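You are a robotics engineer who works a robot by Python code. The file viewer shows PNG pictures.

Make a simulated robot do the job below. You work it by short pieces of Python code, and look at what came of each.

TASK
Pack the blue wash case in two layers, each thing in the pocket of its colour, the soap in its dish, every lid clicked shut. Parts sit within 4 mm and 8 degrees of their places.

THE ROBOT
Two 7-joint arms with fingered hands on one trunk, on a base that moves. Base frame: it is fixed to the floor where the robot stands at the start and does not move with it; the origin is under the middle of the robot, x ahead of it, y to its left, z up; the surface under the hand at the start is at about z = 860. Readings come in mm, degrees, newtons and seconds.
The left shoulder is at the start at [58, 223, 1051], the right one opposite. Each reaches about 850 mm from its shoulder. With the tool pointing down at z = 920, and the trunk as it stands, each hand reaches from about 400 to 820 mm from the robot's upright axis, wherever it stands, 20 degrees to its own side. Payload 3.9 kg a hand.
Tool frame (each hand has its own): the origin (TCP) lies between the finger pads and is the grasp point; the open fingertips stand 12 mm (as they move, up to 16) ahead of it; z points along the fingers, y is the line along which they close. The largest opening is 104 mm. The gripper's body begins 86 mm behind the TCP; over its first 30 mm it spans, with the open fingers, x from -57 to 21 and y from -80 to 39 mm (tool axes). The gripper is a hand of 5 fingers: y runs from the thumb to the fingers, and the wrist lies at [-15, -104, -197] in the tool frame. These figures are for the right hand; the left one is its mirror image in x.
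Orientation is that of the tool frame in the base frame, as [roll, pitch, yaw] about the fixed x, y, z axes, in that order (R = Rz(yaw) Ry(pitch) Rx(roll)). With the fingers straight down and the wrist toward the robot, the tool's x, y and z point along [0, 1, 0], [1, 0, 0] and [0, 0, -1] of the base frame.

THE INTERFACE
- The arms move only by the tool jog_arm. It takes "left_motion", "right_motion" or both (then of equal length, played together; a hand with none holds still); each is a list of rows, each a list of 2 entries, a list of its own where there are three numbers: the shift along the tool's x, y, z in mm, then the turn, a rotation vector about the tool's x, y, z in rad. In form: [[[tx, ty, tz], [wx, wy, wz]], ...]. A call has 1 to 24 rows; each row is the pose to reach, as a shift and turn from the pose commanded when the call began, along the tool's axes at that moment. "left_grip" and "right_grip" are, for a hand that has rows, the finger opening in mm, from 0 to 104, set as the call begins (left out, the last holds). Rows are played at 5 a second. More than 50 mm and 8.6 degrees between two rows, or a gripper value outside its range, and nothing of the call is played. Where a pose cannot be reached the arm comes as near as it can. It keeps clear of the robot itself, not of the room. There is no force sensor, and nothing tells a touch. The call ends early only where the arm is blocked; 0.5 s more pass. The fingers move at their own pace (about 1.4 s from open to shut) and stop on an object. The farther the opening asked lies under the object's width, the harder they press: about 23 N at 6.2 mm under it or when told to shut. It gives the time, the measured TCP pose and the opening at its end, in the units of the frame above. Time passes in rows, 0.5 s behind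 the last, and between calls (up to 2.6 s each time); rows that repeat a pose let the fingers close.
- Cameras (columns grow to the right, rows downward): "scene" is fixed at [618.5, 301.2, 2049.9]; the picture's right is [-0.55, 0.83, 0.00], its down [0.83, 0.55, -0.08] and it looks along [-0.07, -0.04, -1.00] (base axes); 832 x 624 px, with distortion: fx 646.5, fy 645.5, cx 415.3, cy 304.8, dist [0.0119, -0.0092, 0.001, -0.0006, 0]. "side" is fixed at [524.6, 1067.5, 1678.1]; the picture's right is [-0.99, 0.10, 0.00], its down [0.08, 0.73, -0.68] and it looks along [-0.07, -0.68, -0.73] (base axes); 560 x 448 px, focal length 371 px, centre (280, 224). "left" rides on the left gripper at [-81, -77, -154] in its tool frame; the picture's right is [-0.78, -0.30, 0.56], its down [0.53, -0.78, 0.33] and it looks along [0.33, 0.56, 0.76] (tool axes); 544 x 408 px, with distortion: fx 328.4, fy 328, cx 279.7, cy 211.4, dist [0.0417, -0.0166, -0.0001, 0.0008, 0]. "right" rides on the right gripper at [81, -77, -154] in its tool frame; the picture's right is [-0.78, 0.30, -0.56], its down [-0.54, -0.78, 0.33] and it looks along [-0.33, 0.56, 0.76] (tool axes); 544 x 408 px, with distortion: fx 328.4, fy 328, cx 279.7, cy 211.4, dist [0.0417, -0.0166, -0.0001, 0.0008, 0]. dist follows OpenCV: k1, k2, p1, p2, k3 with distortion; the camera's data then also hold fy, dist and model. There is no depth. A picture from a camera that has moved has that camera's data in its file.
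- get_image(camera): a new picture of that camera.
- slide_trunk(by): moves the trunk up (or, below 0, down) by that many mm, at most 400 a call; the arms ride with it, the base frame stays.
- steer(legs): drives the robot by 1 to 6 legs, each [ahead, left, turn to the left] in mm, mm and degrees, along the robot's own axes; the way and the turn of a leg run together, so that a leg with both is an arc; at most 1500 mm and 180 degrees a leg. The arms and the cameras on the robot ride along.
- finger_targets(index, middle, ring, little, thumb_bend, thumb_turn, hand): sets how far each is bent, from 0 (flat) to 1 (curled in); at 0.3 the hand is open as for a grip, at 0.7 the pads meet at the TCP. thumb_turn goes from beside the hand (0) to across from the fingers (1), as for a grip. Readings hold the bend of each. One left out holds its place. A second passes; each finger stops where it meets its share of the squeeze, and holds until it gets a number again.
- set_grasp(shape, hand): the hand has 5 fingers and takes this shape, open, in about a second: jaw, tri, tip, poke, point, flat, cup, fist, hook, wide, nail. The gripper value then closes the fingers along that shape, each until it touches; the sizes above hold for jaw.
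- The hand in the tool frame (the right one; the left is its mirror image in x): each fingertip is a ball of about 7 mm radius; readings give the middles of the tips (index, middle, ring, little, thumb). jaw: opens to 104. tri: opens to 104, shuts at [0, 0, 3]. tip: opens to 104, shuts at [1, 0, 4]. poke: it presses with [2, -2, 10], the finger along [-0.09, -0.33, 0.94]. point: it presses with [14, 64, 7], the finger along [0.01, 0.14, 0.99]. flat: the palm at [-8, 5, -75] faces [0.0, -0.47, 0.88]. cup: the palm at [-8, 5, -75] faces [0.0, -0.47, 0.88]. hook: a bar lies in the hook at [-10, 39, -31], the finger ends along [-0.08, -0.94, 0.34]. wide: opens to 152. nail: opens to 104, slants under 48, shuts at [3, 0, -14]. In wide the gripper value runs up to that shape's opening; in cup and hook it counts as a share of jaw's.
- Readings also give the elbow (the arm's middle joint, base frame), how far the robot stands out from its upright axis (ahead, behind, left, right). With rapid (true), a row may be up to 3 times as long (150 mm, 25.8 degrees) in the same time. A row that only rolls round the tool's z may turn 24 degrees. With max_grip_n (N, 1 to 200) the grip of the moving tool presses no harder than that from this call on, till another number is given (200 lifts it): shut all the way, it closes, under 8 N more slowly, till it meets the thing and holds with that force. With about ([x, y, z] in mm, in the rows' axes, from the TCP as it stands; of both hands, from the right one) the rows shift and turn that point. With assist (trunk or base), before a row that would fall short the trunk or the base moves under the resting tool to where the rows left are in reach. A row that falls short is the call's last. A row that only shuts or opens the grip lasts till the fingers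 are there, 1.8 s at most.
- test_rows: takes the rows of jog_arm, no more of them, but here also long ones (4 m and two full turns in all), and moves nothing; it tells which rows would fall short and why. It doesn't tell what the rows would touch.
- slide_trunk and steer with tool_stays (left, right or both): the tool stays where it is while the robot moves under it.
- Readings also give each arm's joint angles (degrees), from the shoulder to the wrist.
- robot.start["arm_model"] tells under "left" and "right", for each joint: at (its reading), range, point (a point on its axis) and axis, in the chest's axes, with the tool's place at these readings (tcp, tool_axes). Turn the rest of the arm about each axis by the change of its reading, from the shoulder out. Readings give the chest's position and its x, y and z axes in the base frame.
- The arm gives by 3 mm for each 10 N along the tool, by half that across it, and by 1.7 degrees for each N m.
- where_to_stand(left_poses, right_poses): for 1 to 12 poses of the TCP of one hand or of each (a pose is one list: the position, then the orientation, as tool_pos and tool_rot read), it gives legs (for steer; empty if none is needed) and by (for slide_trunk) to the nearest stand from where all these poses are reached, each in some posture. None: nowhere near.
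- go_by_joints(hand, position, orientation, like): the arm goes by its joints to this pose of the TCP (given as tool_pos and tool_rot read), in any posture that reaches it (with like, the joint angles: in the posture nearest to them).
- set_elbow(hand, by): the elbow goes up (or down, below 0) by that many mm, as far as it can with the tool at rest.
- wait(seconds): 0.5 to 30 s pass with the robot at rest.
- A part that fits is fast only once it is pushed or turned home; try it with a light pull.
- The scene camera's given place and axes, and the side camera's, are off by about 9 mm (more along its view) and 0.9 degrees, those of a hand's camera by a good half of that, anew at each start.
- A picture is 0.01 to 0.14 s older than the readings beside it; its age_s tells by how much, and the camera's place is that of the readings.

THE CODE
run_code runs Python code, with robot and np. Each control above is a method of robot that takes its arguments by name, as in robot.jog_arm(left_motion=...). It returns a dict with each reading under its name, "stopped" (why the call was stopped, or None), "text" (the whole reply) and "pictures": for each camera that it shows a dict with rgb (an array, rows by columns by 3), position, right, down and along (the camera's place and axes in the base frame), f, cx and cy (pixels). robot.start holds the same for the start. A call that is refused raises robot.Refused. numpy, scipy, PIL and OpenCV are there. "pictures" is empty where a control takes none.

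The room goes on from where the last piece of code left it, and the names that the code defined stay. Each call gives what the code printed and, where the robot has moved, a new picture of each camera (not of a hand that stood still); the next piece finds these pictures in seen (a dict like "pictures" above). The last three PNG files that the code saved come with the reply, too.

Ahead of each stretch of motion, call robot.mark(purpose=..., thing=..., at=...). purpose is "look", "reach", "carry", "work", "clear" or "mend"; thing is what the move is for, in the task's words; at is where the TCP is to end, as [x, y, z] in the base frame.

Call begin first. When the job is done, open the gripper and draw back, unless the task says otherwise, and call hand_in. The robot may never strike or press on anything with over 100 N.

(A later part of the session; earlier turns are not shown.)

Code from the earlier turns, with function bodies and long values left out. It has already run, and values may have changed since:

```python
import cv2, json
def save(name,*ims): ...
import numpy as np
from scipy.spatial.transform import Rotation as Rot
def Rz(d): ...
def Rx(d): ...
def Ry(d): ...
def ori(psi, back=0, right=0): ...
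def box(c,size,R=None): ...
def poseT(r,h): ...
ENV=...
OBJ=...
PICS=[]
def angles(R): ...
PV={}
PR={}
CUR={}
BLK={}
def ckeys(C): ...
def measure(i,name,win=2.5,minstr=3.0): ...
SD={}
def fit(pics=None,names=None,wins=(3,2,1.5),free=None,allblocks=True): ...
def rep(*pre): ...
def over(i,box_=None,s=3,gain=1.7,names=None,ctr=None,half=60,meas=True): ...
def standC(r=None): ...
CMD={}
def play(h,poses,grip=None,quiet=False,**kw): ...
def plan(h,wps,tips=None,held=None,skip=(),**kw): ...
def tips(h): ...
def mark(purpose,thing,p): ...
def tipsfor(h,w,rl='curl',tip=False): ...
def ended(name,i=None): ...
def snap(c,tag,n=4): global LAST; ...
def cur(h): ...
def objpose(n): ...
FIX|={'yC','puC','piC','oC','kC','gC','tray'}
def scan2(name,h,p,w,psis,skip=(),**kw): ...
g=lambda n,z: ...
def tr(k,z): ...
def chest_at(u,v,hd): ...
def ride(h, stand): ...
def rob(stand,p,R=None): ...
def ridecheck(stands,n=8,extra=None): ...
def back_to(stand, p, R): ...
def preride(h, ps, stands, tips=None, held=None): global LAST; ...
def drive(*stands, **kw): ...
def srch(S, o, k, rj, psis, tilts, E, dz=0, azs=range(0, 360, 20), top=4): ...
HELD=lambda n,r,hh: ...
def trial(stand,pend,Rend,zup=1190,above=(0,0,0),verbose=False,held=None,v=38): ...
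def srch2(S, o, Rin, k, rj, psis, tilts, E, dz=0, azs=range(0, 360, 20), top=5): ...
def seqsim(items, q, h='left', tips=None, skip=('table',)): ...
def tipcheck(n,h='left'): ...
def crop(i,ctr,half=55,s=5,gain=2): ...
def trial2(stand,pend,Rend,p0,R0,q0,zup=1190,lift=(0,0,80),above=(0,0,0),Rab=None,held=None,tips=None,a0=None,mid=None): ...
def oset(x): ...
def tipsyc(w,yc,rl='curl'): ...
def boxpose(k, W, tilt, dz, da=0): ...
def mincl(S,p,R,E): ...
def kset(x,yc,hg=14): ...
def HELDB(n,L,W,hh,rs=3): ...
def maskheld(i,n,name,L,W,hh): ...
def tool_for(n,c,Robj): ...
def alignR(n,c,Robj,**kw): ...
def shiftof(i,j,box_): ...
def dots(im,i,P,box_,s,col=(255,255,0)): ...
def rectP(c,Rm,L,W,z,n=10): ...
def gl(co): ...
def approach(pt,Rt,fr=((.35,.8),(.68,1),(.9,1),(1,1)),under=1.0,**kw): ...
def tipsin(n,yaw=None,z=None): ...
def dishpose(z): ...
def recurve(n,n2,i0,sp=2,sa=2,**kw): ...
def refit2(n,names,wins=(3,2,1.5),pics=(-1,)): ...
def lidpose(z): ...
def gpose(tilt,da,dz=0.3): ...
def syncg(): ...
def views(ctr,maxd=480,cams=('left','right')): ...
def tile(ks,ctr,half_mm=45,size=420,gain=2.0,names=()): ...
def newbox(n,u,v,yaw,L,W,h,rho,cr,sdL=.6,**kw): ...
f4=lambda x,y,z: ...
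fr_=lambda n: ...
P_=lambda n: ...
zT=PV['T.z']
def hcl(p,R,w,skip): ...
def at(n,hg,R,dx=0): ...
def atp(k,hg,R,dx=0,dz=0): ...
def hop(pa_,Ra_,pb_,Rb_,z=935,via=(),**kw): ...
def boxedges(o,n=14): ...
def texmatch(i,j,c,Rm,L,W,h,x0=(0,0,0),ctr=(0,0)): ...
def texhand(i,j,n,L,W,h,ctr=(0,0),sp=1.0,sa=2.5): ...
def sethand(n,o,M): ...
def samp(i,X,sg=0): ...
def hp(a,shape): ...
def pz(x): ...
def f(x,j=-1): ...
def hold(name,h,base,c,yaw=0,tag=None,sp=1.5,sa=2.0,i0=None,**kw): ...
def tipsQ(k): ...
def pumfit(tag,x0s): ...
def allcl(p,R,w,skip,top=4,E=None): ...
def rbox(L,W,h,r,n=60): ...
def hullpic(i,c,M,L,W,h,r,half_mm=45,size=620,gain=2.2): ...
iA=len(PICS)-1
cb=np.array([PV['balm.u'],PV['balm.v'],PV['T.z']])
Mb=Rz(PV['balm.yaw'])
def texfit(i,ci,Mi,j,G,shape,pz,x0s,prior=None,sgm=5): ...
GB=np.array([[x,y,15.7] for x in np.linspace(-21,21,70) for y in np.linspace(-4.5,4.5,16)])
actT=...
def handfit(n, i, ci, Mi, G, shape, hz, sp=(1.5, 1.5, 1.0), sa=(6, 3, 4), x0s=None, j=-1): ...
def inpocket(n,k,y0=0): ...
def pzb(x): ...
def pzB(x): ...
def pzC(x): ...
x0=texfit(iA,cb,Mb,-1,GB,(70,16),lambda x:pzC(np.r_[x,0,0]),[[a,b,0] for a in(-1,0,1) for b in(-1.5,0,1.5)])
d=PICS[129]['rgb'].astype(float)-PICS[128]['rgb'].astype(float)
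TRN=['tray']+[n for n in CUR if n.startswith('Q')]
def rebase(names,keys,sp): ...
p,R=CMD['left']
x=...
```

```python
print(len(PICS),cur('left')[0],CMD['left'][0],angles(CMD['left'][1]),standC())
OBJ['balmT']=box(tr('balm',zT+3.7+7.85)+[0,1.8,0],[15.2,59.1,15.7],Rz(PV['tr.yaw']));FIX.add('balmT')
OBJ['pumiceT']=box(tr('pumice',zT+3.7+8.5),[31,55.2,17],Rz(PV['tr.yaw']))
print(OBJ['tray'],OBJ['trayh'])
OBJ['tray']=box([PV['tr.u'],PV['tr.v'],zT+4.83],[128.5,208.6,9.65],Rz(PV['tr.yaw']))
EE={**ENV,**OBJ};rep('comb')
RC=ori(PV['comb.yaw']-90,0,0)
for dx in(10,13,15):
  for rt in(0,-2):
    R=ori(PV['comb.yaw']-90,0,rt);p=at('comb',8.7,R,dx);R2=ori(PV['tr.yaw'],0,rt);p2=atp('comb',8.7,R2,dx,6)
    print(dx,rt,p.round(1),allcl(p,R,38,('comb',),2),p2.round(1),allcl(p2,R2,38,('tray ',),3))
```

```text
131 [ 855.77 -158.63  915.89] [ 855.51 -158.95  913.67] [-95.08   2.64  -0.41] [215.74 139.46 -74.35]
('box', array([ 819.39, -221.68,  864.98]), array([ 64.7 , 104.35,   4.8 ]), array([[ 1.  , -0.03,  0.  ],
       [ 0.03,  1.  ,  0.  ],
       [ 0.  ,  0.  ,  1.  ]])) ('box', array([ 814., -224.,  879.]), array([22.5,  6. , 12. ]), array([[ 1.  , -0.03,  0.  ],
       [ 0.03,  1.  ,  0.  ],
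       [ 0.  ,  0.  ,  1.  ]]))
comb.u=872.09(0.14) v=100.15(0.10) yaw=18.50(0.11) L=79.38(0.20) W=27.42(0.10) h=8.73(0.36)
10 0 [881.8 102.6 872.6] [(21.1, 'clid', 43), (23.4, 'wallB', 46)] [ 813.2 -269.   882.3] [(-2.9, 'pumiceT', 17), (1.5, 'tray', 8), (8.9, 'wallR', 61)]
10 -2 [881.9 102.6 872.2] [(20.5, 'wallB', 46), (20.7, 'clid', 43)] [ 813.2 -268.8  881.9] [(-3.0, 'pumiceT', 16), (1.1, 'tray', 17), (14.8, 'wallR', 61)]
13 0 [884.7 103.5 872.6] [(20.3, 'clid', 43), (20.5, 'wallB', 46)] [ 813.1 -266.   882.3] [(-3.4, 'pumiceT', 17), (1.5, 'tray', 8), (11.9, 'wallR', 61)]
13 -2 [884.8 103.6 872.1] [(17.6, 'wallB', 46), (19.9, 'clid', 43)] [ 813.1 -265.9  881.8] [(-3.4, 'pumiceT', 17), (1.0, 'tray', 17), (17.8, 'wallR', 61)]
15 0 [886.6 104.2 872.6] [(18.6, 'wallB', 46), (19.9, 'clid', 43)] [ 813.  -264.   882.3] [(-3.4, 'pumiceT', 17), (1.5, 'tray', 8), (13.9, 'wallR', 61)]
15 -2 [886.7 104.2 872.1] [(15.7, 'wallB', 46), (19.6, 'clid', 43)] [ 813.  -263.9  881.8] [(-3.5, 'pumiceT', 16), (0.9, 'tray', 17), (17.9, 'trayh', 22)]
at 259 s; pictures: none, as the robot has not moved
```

```python
E2={k:o for k,o in EE.items() if k!='tray'}
for dx in(-4,-2,0,2,4):
  for rt in(-2,-3.5,-5):
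    R2=ori(PV['tr.yaw'],0,rt);p2=atp('comb',8.7,R2,dx,6.5)
    print(dx,rt,allcl(p2,R2,25,(),2,E2),allcl(p2,R2,34,(),2,E2))
```

```text
-4 -2 [(0.8, 'wallR', 61), (9.2, 'pumiceT', 16)] [(0.8, 'wallR', 61), (9.1, 'pumiceT', 16)]
-4 -3.5 [(5.3, 'wallR', 61), (9.1, 'pumiceT', 16)] [(5.3, 'wallR', 61), (8.9, 'pumiceT', 16)]
-4 -5 [(8.9, 'pumiceT', 16), (9.8, 'wallR', 61)] [(8.7, 'pumiceT', 16), (9.8, 'wallR', 61)]
-2 -2 [(2.8, 'wallR', 61), (7.3, 'pumiceT', 16)] [(2.8, 'wallR', 61), (7.2, 'pumiceT', 16)]
-2 -3.5 [(7.1, 'pumiceT', 16), (7.3, 'wallR', 61)] [(7.0, 'pumiceT', 16), (7.3, 'wallR', 61)]
-2 -5 [(6.9, 'pumiceT', 16), (11.8, 'wallR', 61)] [(6.8, 'pumiceT', 16), (11.8, 'wallR', 61)]
0 -2 [(4.8, 'wallR', 61), (5.5, 'pumiceT', 16)] [(4.8, 'wallR', 61), (5.3, 'pumiceT', 16)]
0 -3.5 [(5.2, 'pumiceT', 16), (9.3, 'wallR', 61)] [(5.1, 'pumiceT', 16), (9.3, 'wallR', 61)]
0 -5 [(5.0, 'pumiceT', 16), (13.8, 'wallR', 61)] [(4.8, 'pumiceT', 16), (13.8, 'wallR', 61)]
2 -2 [(3.6, 'pumiceT', 16), (6.8, 'wallR', 61)] [(3.4, 'pumiceT', 16), (6.8, 'wallR', 61)]
2 -3.5 [(3.4, 'pumiceT', 16), (11.3, 'wallR', 61)] [(3.2, 'pumiceT', 16), (11.3, 'wallR', 61)]
2 -5 [(3.1, 'pumiceT', 16), (15.8, 'wallR', 61)] [(2.9, 'pumiceT', 16), (15.8, 'wallR', 61)]
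4 -2 [(1.9, 'pumiceT', 16), (8.8, 'wallR', 61)] [(1.6, 'pumiceT', 16), (8.8, 'wallR', 61)]
4 -3.5 [(1.6, 'pumiceT', 16), (13.3, 'wallR', 61)] [(1.3, 'pumiceT', 16), (13.3, 'wallR', 61)]
4 -5 [(1.3, 'pumiceT', 16), (17.8, 'wallR', 61)] [(1.0, 'pumiceT', 16), (17.8, 'wallR', 61)]
at 259 s; pictures: none, as the robot has not moved
```

```python
RC=ori(PV['comb.yaw']-90,0,-1);pC=at('comb',8.7,RC,0)
p,R=CMD['left'];T38=tipsfor('left',38)
ps=plan('left',[(np.r_[pC[:2]+[-4,-35],915],RC),(pC+[0,0,20],RC)],tips=T38,skip=('table',),blend=30)
print([tuple(np.round(x[0]).astype(int)) for x in ps])
mark('reach','comb',pC)
play('left',ps,grip=38,max_grip_n=12)
snap('left','comb_pre');tips('left')
actC=['comb','blk1','paste','bar1','bar2','clid','tray']
fit(pics=[-1],names=actC,wins=(4,2.5,1.5));rep('comb',f'pic{len(PICS)-1}');tipsin('comb')
save('s1.png',over(-1,None,3,gain=2))
```

```text
rows 10 ikerr 0.0 margin 25 arm (29.9, 'wallB', 0) hand (16.7, 'comb', 9) held (999, '', 0) other 336 qend [  88  116 -122   95  117  -24  -41]
[(np.int64(856), np.int64(-146), np.int64(914)), (np.int64(858), np.int64(-119), np.int64(914)), (np.int64(860), np.int64(-83), np.int64(914)), (np.int64(862), np.int64(-47), np.int64(914)), (np.int64(864), np.int64(-11), np.int64(915)), (np.int64(866), np.int64(24), np.int64(915)), (np.int64(868), np.int64(60), np.int64(913)), (np.int64(870), np.int64(82), np.int64(904)), (np.int64(872), np.int64(93), np.int64(897)), (np.int64(872), np.int64(99), np.int64(893))]
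left p [874.4  98.8 895.3] ang [-71.4   0.1  -0.8] w 38.9 q [  89  117 -121   96  114  -25  -39] elb [ 689.  400. 1253.] clr (55.3, 'wallB', 36)
   lag [ 2.   -0.61  2.72] [-0.03 -0.22  0.1 ]
left bend [0.55, 0.56, 0.95, 0.96, 0.55, 1.0] tips [[-9.2, 26.1, 3.7], [9.1, 25.9, 3.6], [25.1, -7.1, -55.4], [35.8, -8.1, -62.0], [0.0, -26.1, 2.9]] w 38.9
comb.u=872.02(0.13) v=100.11(0.10) yaw=18.54(0.10) L=79.53(0.18) W=27.41(0.09) h=8.47(0.27)
pic131.0=-0.23(0.24) 1=0.47(0.24) 2=0.30(0.19) 3=0.04(0.06) 4=-0.16(0.05) 5=-0.13(0.03)
tips [[-8.4, -27.6, 32.2], [9.9, -27.4, 32.0], [0.8, 24.6, 32.7]] [-71.47   0.21  -0.71]
at 262 s; pictures: scene, left, side, s1.png
```

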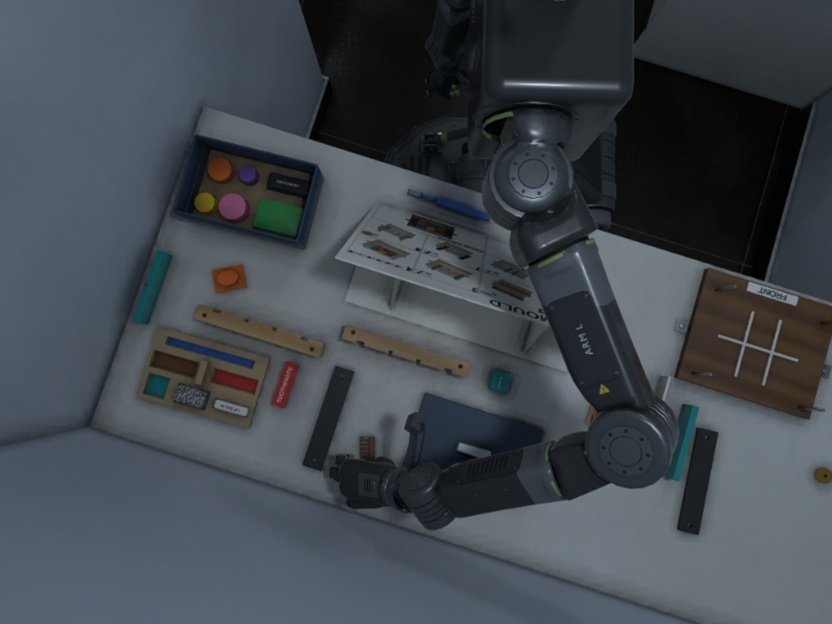

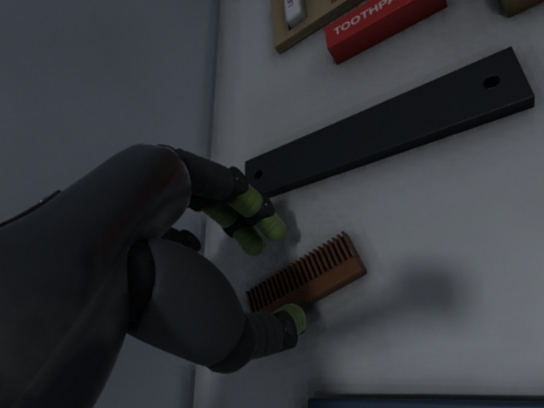

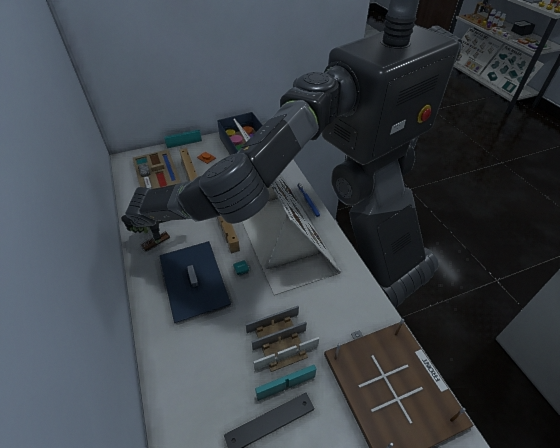

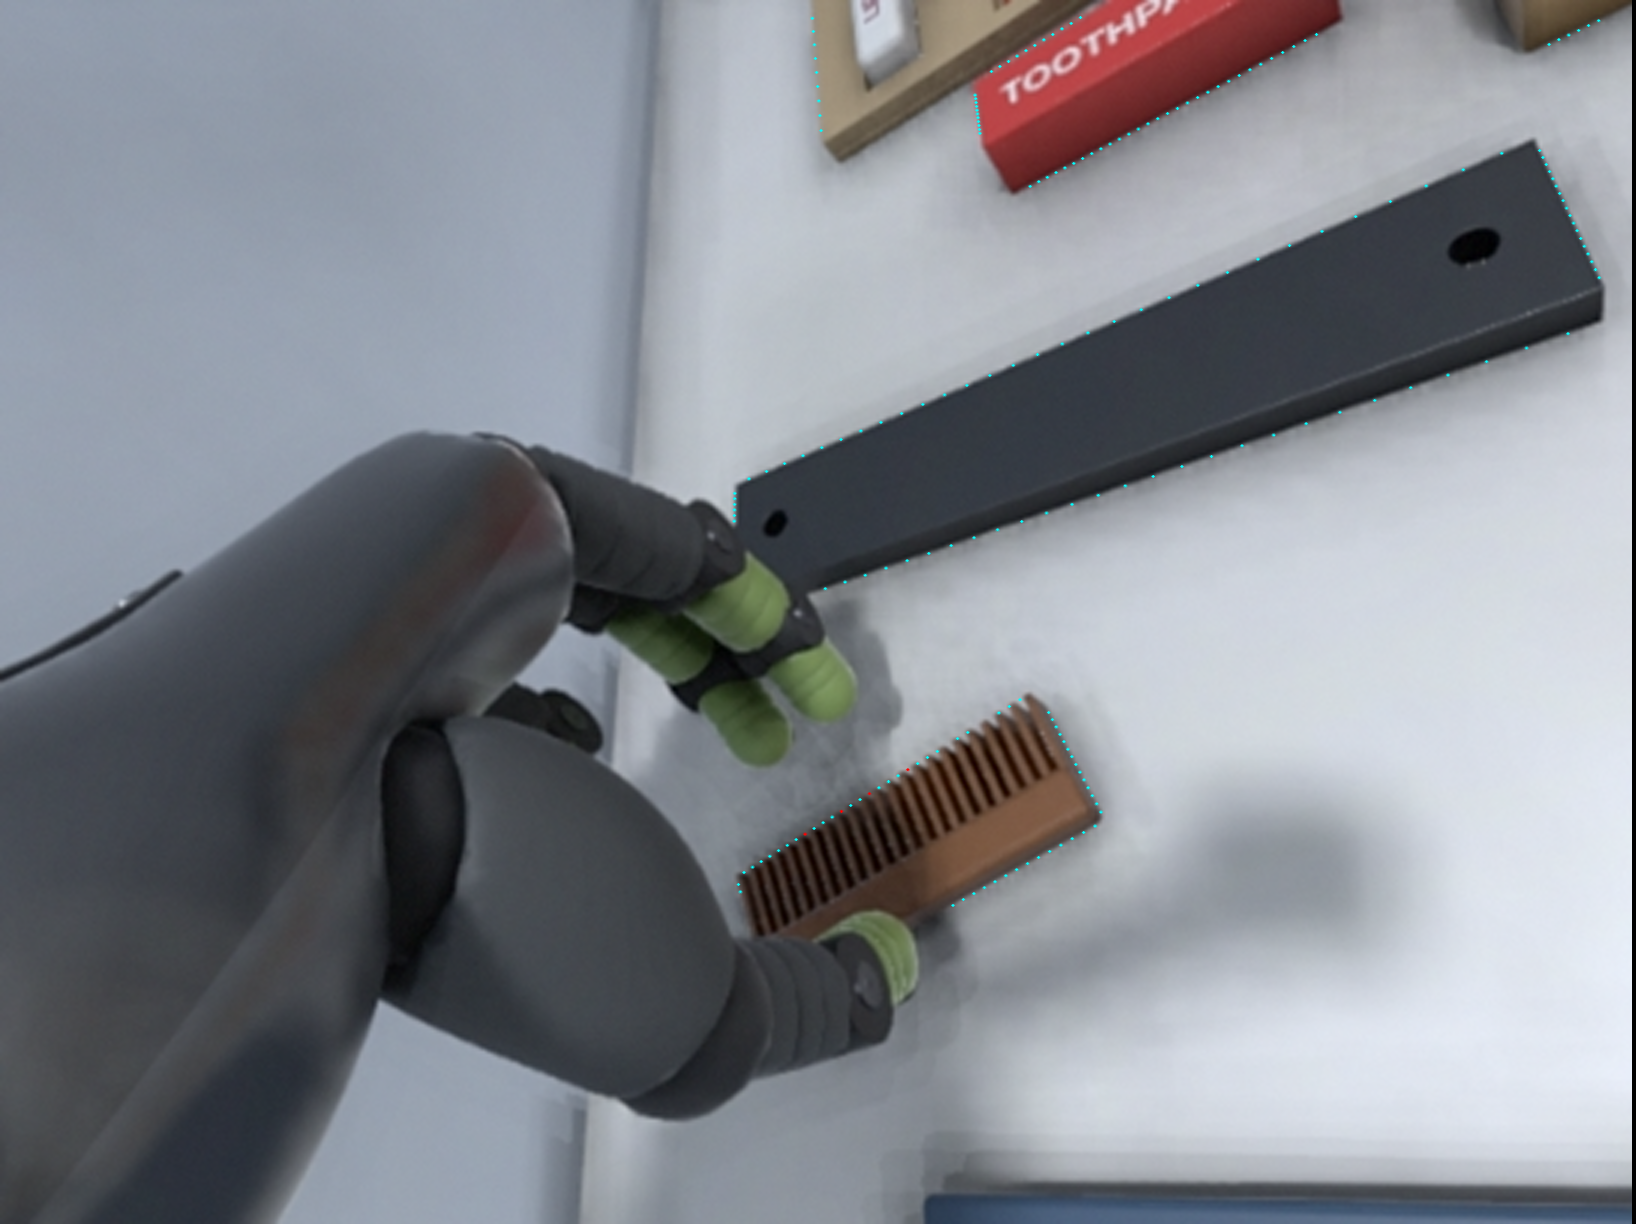

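```python
cc=np.array([PV['comb.u'],PV['comb.v'],PV['T.z']]);Mc=Rz(PV['comb.yaw']);print(views(cc+[0,0,4]))
b_=(290,215,385,310);im=over(-1,b_,10,gain=2.2,names=[])
for z,col in((0,(255,255,0)),(8,(0,255,255))): im=dots(im,-1,rectP(cc,Mc,78.8,27,z,14),b_,10,col)
save('s1.png',im,over(-1,b_,10,gain=2.2,names=[]))
vs=sorted(views(cc+[0,0,4]),key=lambda v:v[1])[:6]
save('s2.png',*[hullpic(v[0],cc,Mc,78.8,27,8,.5,48,480) for v in vs[:4]])
```

```text
[(13, 317, 42), (15, 234, 43), (16, 225, 45), (69, 461, 65), (70, 461, 65), (131, 212, 32)]
at 262 s; pictures: s1.png, s2.png
```

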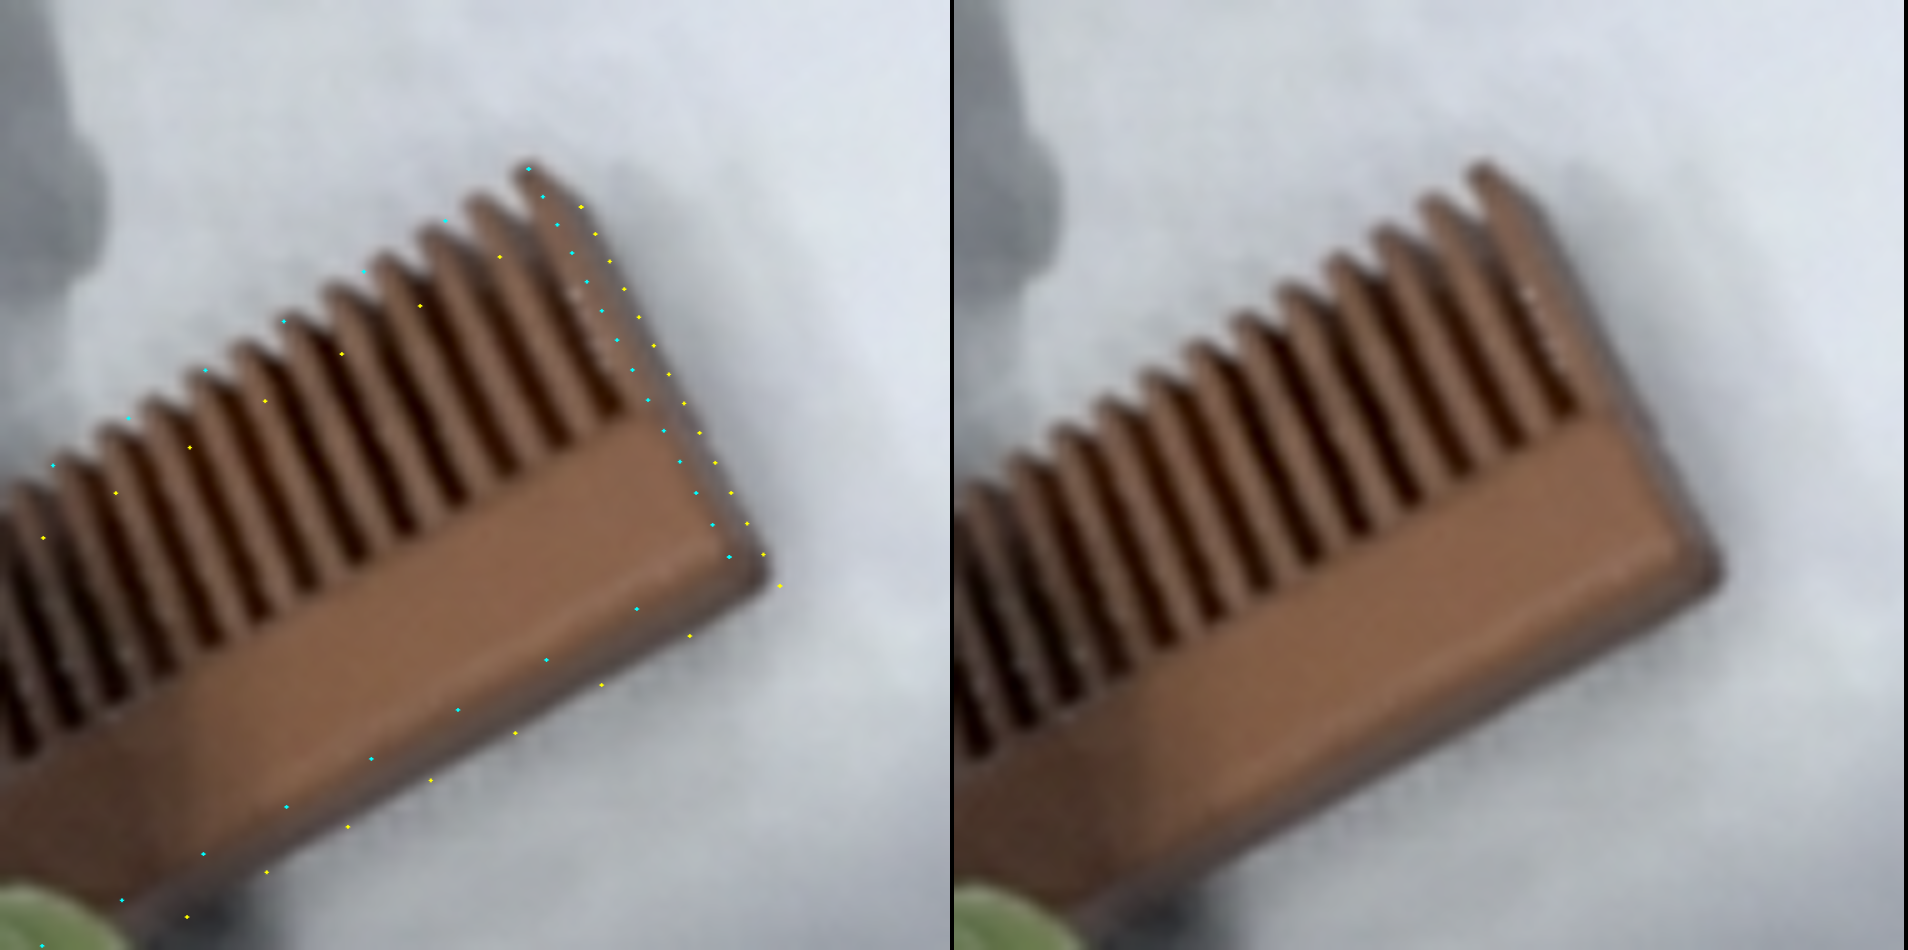

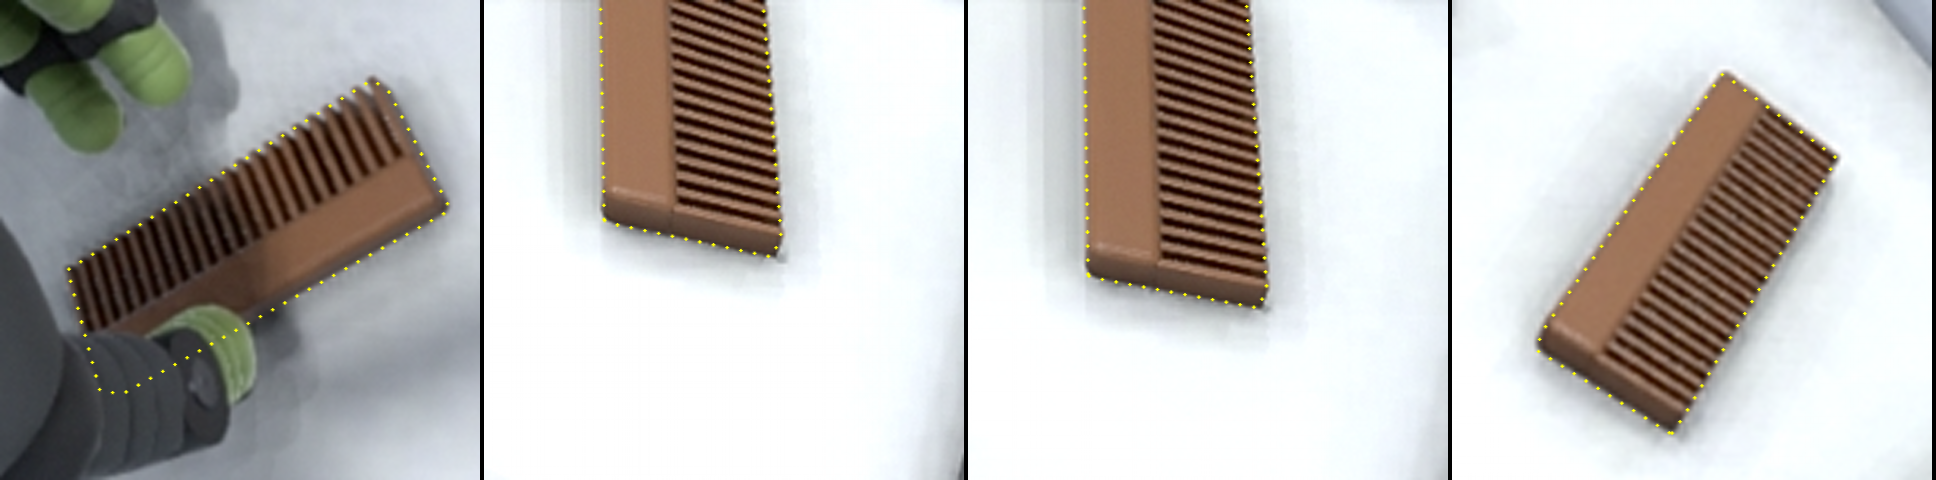

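```python
RC=ori(PV['comb.yaw']-90,0,-0.8);pC=np.array([PV['comb.u'],PV['comb.v'],PV['T.z']+12.6])-RC@[0,-.2,0]
approach(pC,RC,fr=((.4,.8),(.75,1),(.93,1),(1,1)),under=0.9)
snap('left','comb_at');fit(pics=[-1],names=actC,wins=(3,2,1.5));rep('comb');tipsin('comb');print(cur('left')[0][2]-PV['T.z'])
save('s1.png',over(-1,(190,160,400,370),4,gain=2.2))
```

```text
d [ -1.23   0.91 -23.95] [0.17 0.15 0.01]
left p [873.  100.6 872.1] ang [-71.3  -0.1  -0.8] w 39.1 q [  93  115 -128   93  116  -22  -41] elb [ 691.  391. 1244.] clr (56.3, 'wallB', 36)
   lag [1.86 0.23 3.47] [-0.01 -0.31  0.19]
comb.u=872.06(0.12) v=100.10(0.10) yaw=18.56(0.09) L=79.52(0.17) W=27.41(0.09) h=8.37(0.23)
tips [[-9.0, -26.8, 9.1], [9.3, -26.6, 8.9], [0.2, 25.4, 10.0]] [-71.43  -0.22  -0.73]
12.756956601636375
at 263 s; pictures: scene, left, side, s1.png
```

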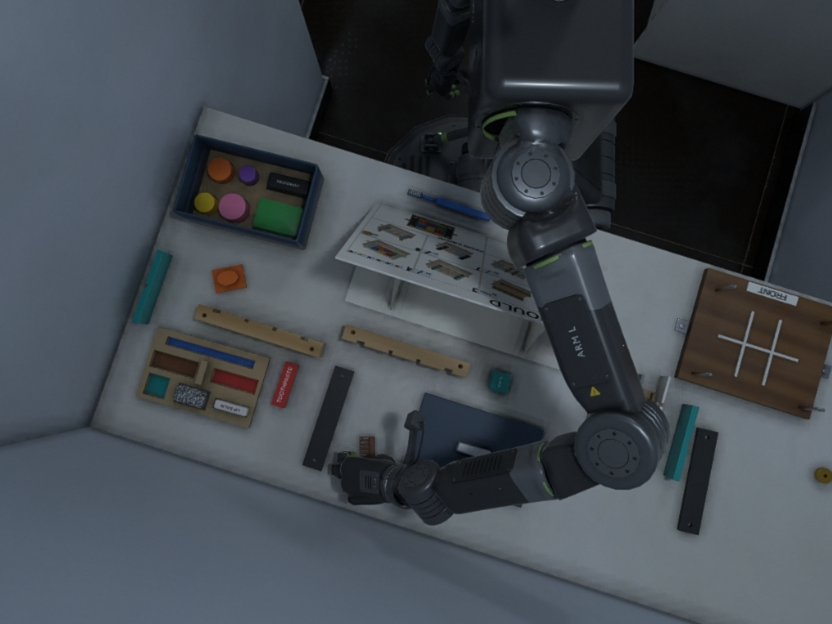

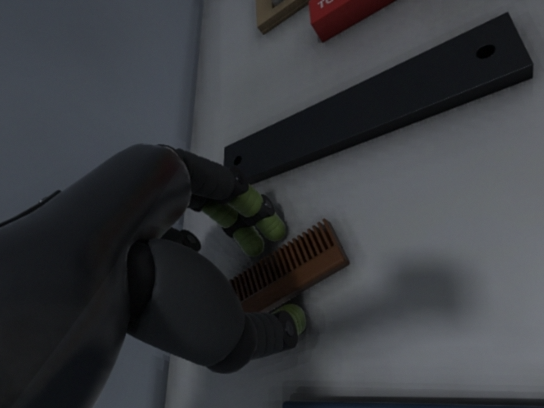

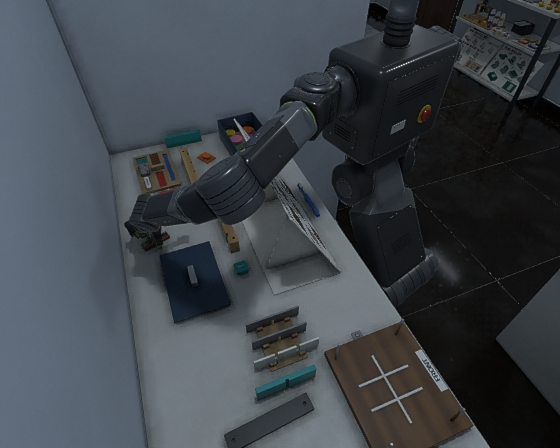

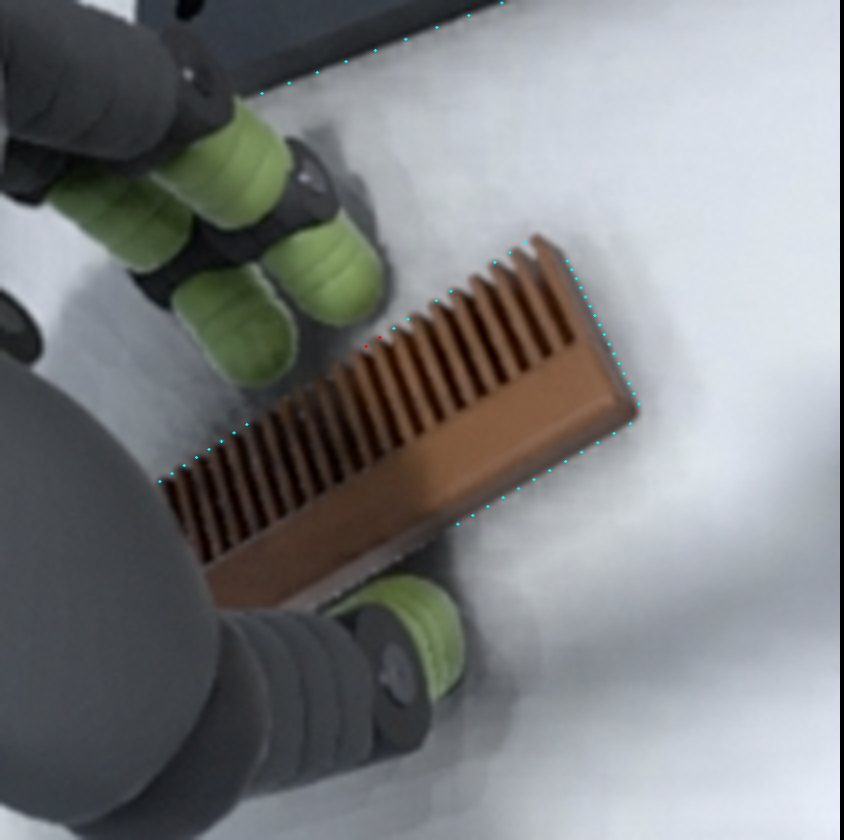

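```python
iA=len(PICS)-1;cc=np.array([PV['comb.u'],PV['comb.v'],PV['T.z']]);Mc=Rz(PV['comb.yaw'])
p,R=CMD['left']
play('left',[(p+[0,0,-0.7],R)],grip=0,max_grip_n=7,quiet=True);tips('left');ended('comb')
snap('left','comb_grip');PICS[-1]['env']['comb']=box(cc+[0,0,5],[82,32,10],Mc);fit(pics=[-1],names=[n for n in actC if n!='comb'],wins=(3,2,1.5));tipsin('comb');print(cur('left')[0][2]-PV['T.z'])
GC=np.array([[x,y,8.7] for x in np.linspace(-43,4,90) for y in np.linspace(-9,9,24)])
x=texfit(iA,cc,Mc,-1,GC,(90,24),lambda x:(cc+Mc@[x[0],x[1],0],Mc@Rz(x[2])),[[0,b,0] for b in(-2,-1,0,1,2)],sgm=8)
cc2,Mc2=cc+Mc@[x[0],x[1],0],Mc@Rz(x[2])
save('s1.png',hullpic(iA,cc,Mc,79,27.2,8.8,.8,52,800),hullpic(-1,cc2,Mc2,79,27.2,8.8,.8,52,800))
```

```text
left bend [0.61, 0.61, 0.95, 0.96, 0.58, 1.0] tips [[-9.6, 18.7, 4.7], [9.3, 18.9, 3.9], [25.1, -7.1, -55.4], [35.8, -8.1, -62.0], [0.4, -23.1, 3.4]] w 27.8
tips [[-9.4, -19.0, 7.6], [9.5, -19.2, 8.1], [0.6, 22.8, 8.9]] [-71.44  -0.19  -0.83]
12.194089086922872
tex [-0.42  1.7   0.69] res 0.18
at 264 s; pictures: scene, left, side, s1.png
```

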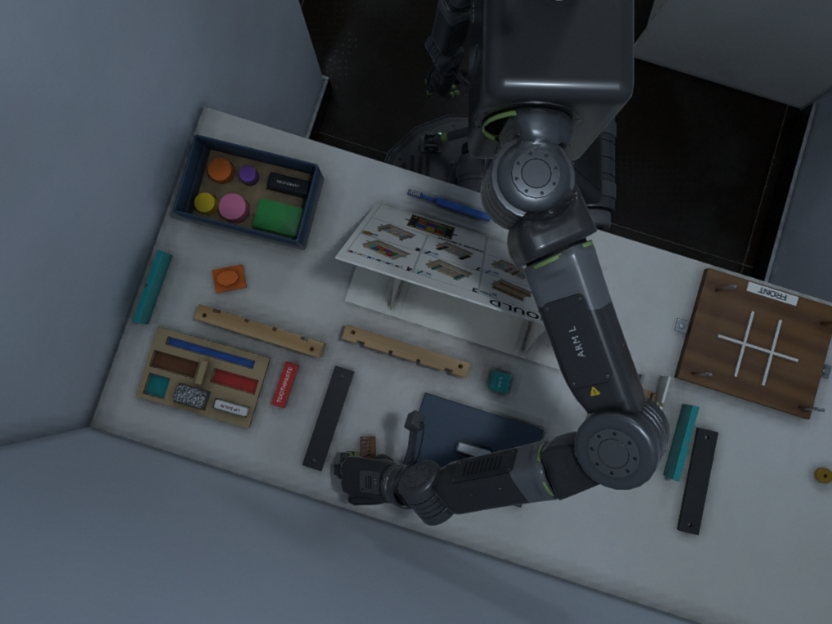

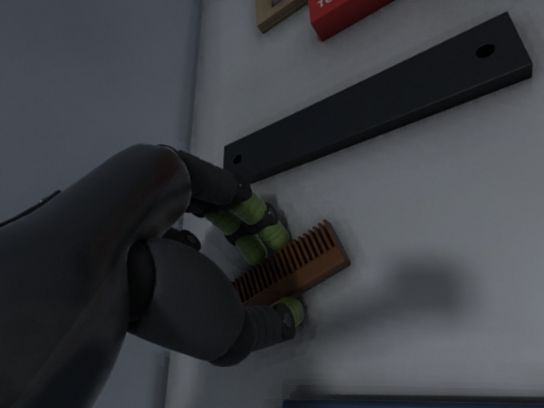

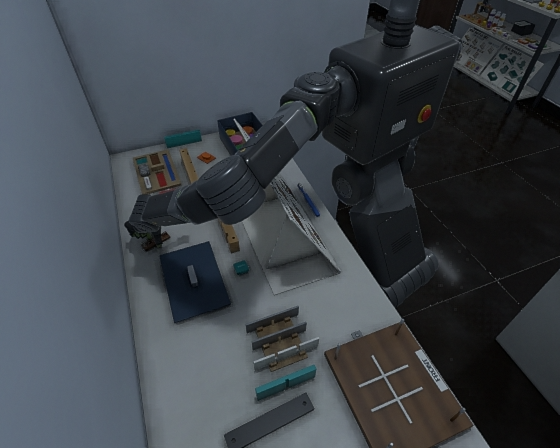

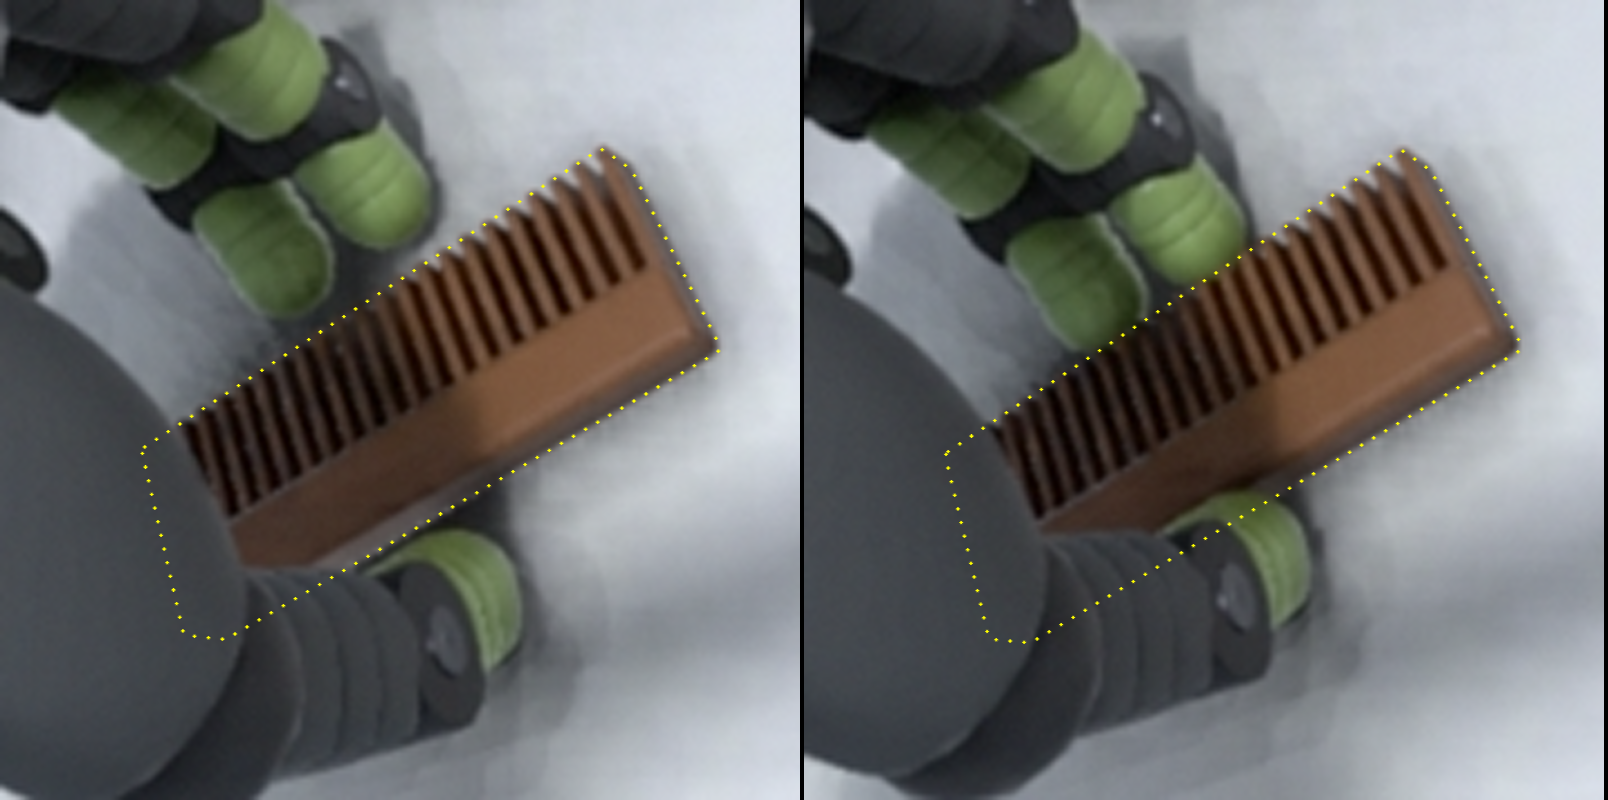

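```python
p,R=CMD['left']
play('left',[(p+[0,0,1.6],R),(p+[0,0,1.6],R)],grip=0,max_grip_n=8,quiet=True);tips('left')
snap('left','comb_grip2');PICS[-1]['env']['comb']=box(cc+[0,0,5],[82,32,10],Mc);fit(pics=[-1],names=[n for n in actC if n!='comb'],wins=(3,2,1.5));tipsin('comb');print(cur('left')[0][2]-PV['T.z'])
x=texfit(iA,cc,Mc,-1,GC,(90,24),lambda x:(cc+Mc@[x[0],x[1],0],Mc@Rz(x[2])),[[0,b,0] for b in(-2,-1,0,1,2)],sgm=8)
cc2,Mc2=cc+Mc@[x[0],x[1],0],Mc@Rz(x[2])
save('s1.png',hullpic(-1,cc2,Mc2,79,27.2,8.8,.8,52,800))
```

```text
left bend [0.62, 0.62, 0.99, 1.0, 0.59, 1.0] tips [[-7.8, 18.1, 3.5], [9.5, 18.1, 4.3], [25.6, -6.6, -61.0], [35.9, -7.1, -65.9], [0.3, -21.7, 3.5]] w 24.9
tips [[-7.6, -18.7, 8.7], [9.7, -18.7, 7.7], [0.6, 21.1, 8.7]] [-71.48  -0.09  -0.82]
12.145300187060002
tex [-0.22  0.88  0.81] res 0.18
at 265 s; pictures: scene, side, s1.png
```

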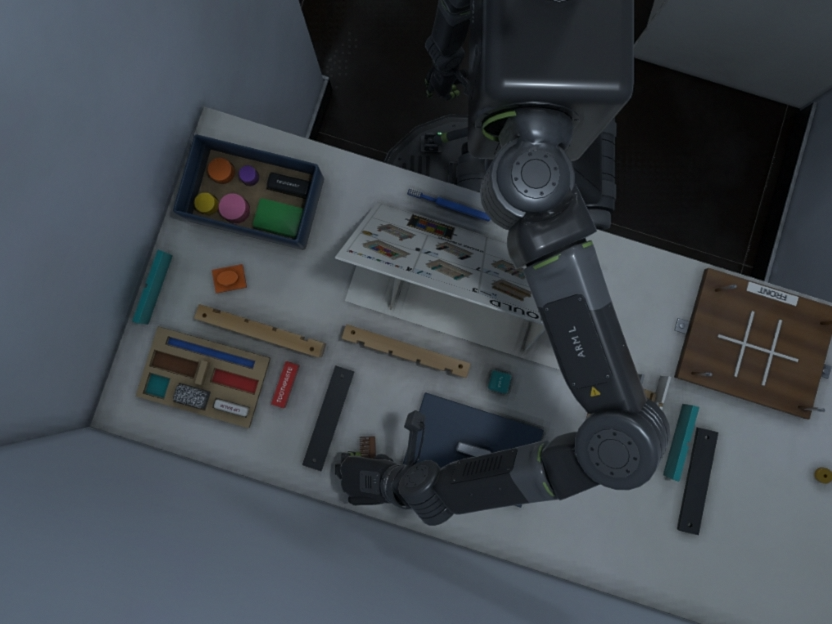

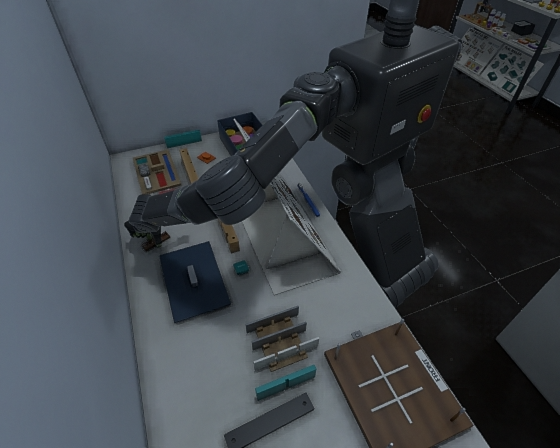

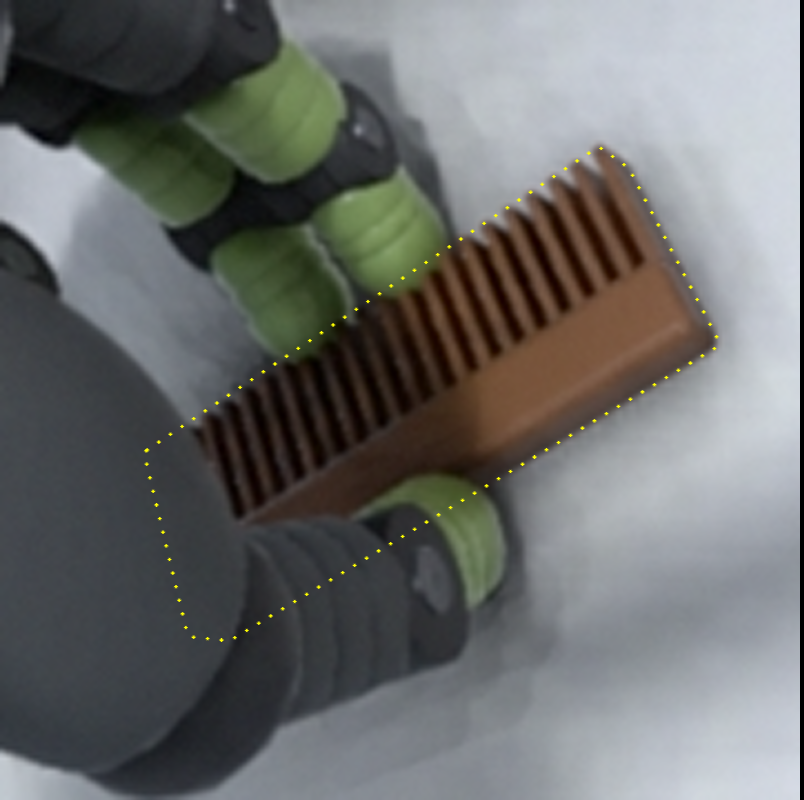

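```python
hold('comb','left',CUR['comb'],cc2,yaw=PV['comb.yaw']+x[2]);OBJ.pop('comb',None);iG=len(PICS)-1;tipcheck('combH')
RoC=Rz(PV['tr.yaw']+90)
pt,Rt=tool_for('combH',tr('comb',zT+10.2),Rx(-2)@RoC);print(pt,angles(Rt))
mark('carry','comb',pt)
p,R=CMD['left'];play('left',[(p+[0,0,z],R) for z in(3,8,16)])
snap('left','comb_up');tips('left');PICS[-1]['env']['comb']=box(cc+[0,0,20],[82,32,12],Mc);fit(pics=[-1],names=[n for n in actC if n!='comb'],wins=(3,2,1.5))
handfit('combH',iA,cc,Mc,GC,(90,24),8,sp=(1,1.5,1),sa=(6,3,3),x0s=[[0,b,0,r,0,0] for b in(-1,0,1) for r in(-4,0,4)]);tipcheck('combH')
c,M=objpose('combH');print(c-cc,Rot.from_matrix(Mc.T@M).as_rotvec(degrees=True))
save('s1.png',hullpic(-1,c,M,79,27.2,8.8,.8,52,800))
```

```text
[(np.float64(20.93), [-7.6, -19.5, 8.7]), (np.float64(22.02), [9.7, -19.8, 7.7]), (np.float64(20.19), [1.1, 20.2, 8.7])]
[ 814.25 -278.04  882.48] [ 0.54 -0.11 -2.82]
left p [870.8 101.  888.4] ang [-71.4  -0.1  -0.8] w 24.9 q [  90  116 -123   95  114  -24  -39] elb [ 689.  395. 1251.] clr (55.6, 'wallB', 36)
   lag [-0.4   0.67  2.87] [-0.01 -0.31  0.09]
left bend [0.62, 0.62, 1.0, 1.0, 0.59, 1.0] tips [[-7.8, 18.1, 3.5], [8.2, 18.6, 4.1], [24.8, -5.1, -64.4], [37.1, -5.5, -69.5], [0.3, -21.7, 3.5]] w 24.9
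tex [ 0.02  0.15 -0.43  1.13  1.03  0.39] res 0.49
[(np.float64(21.07), [-7.8, -19.6, 9.4]), (np.float64(22.04), [8.2, -20.4, 8.9]), (np.float64(20.06), [1.2, 20.0, 8.7])]
[-1.24  1.76 16.33] [1.26 1.01 1.21]
at 266 s; pictures: scene, left, side, s1.png
```

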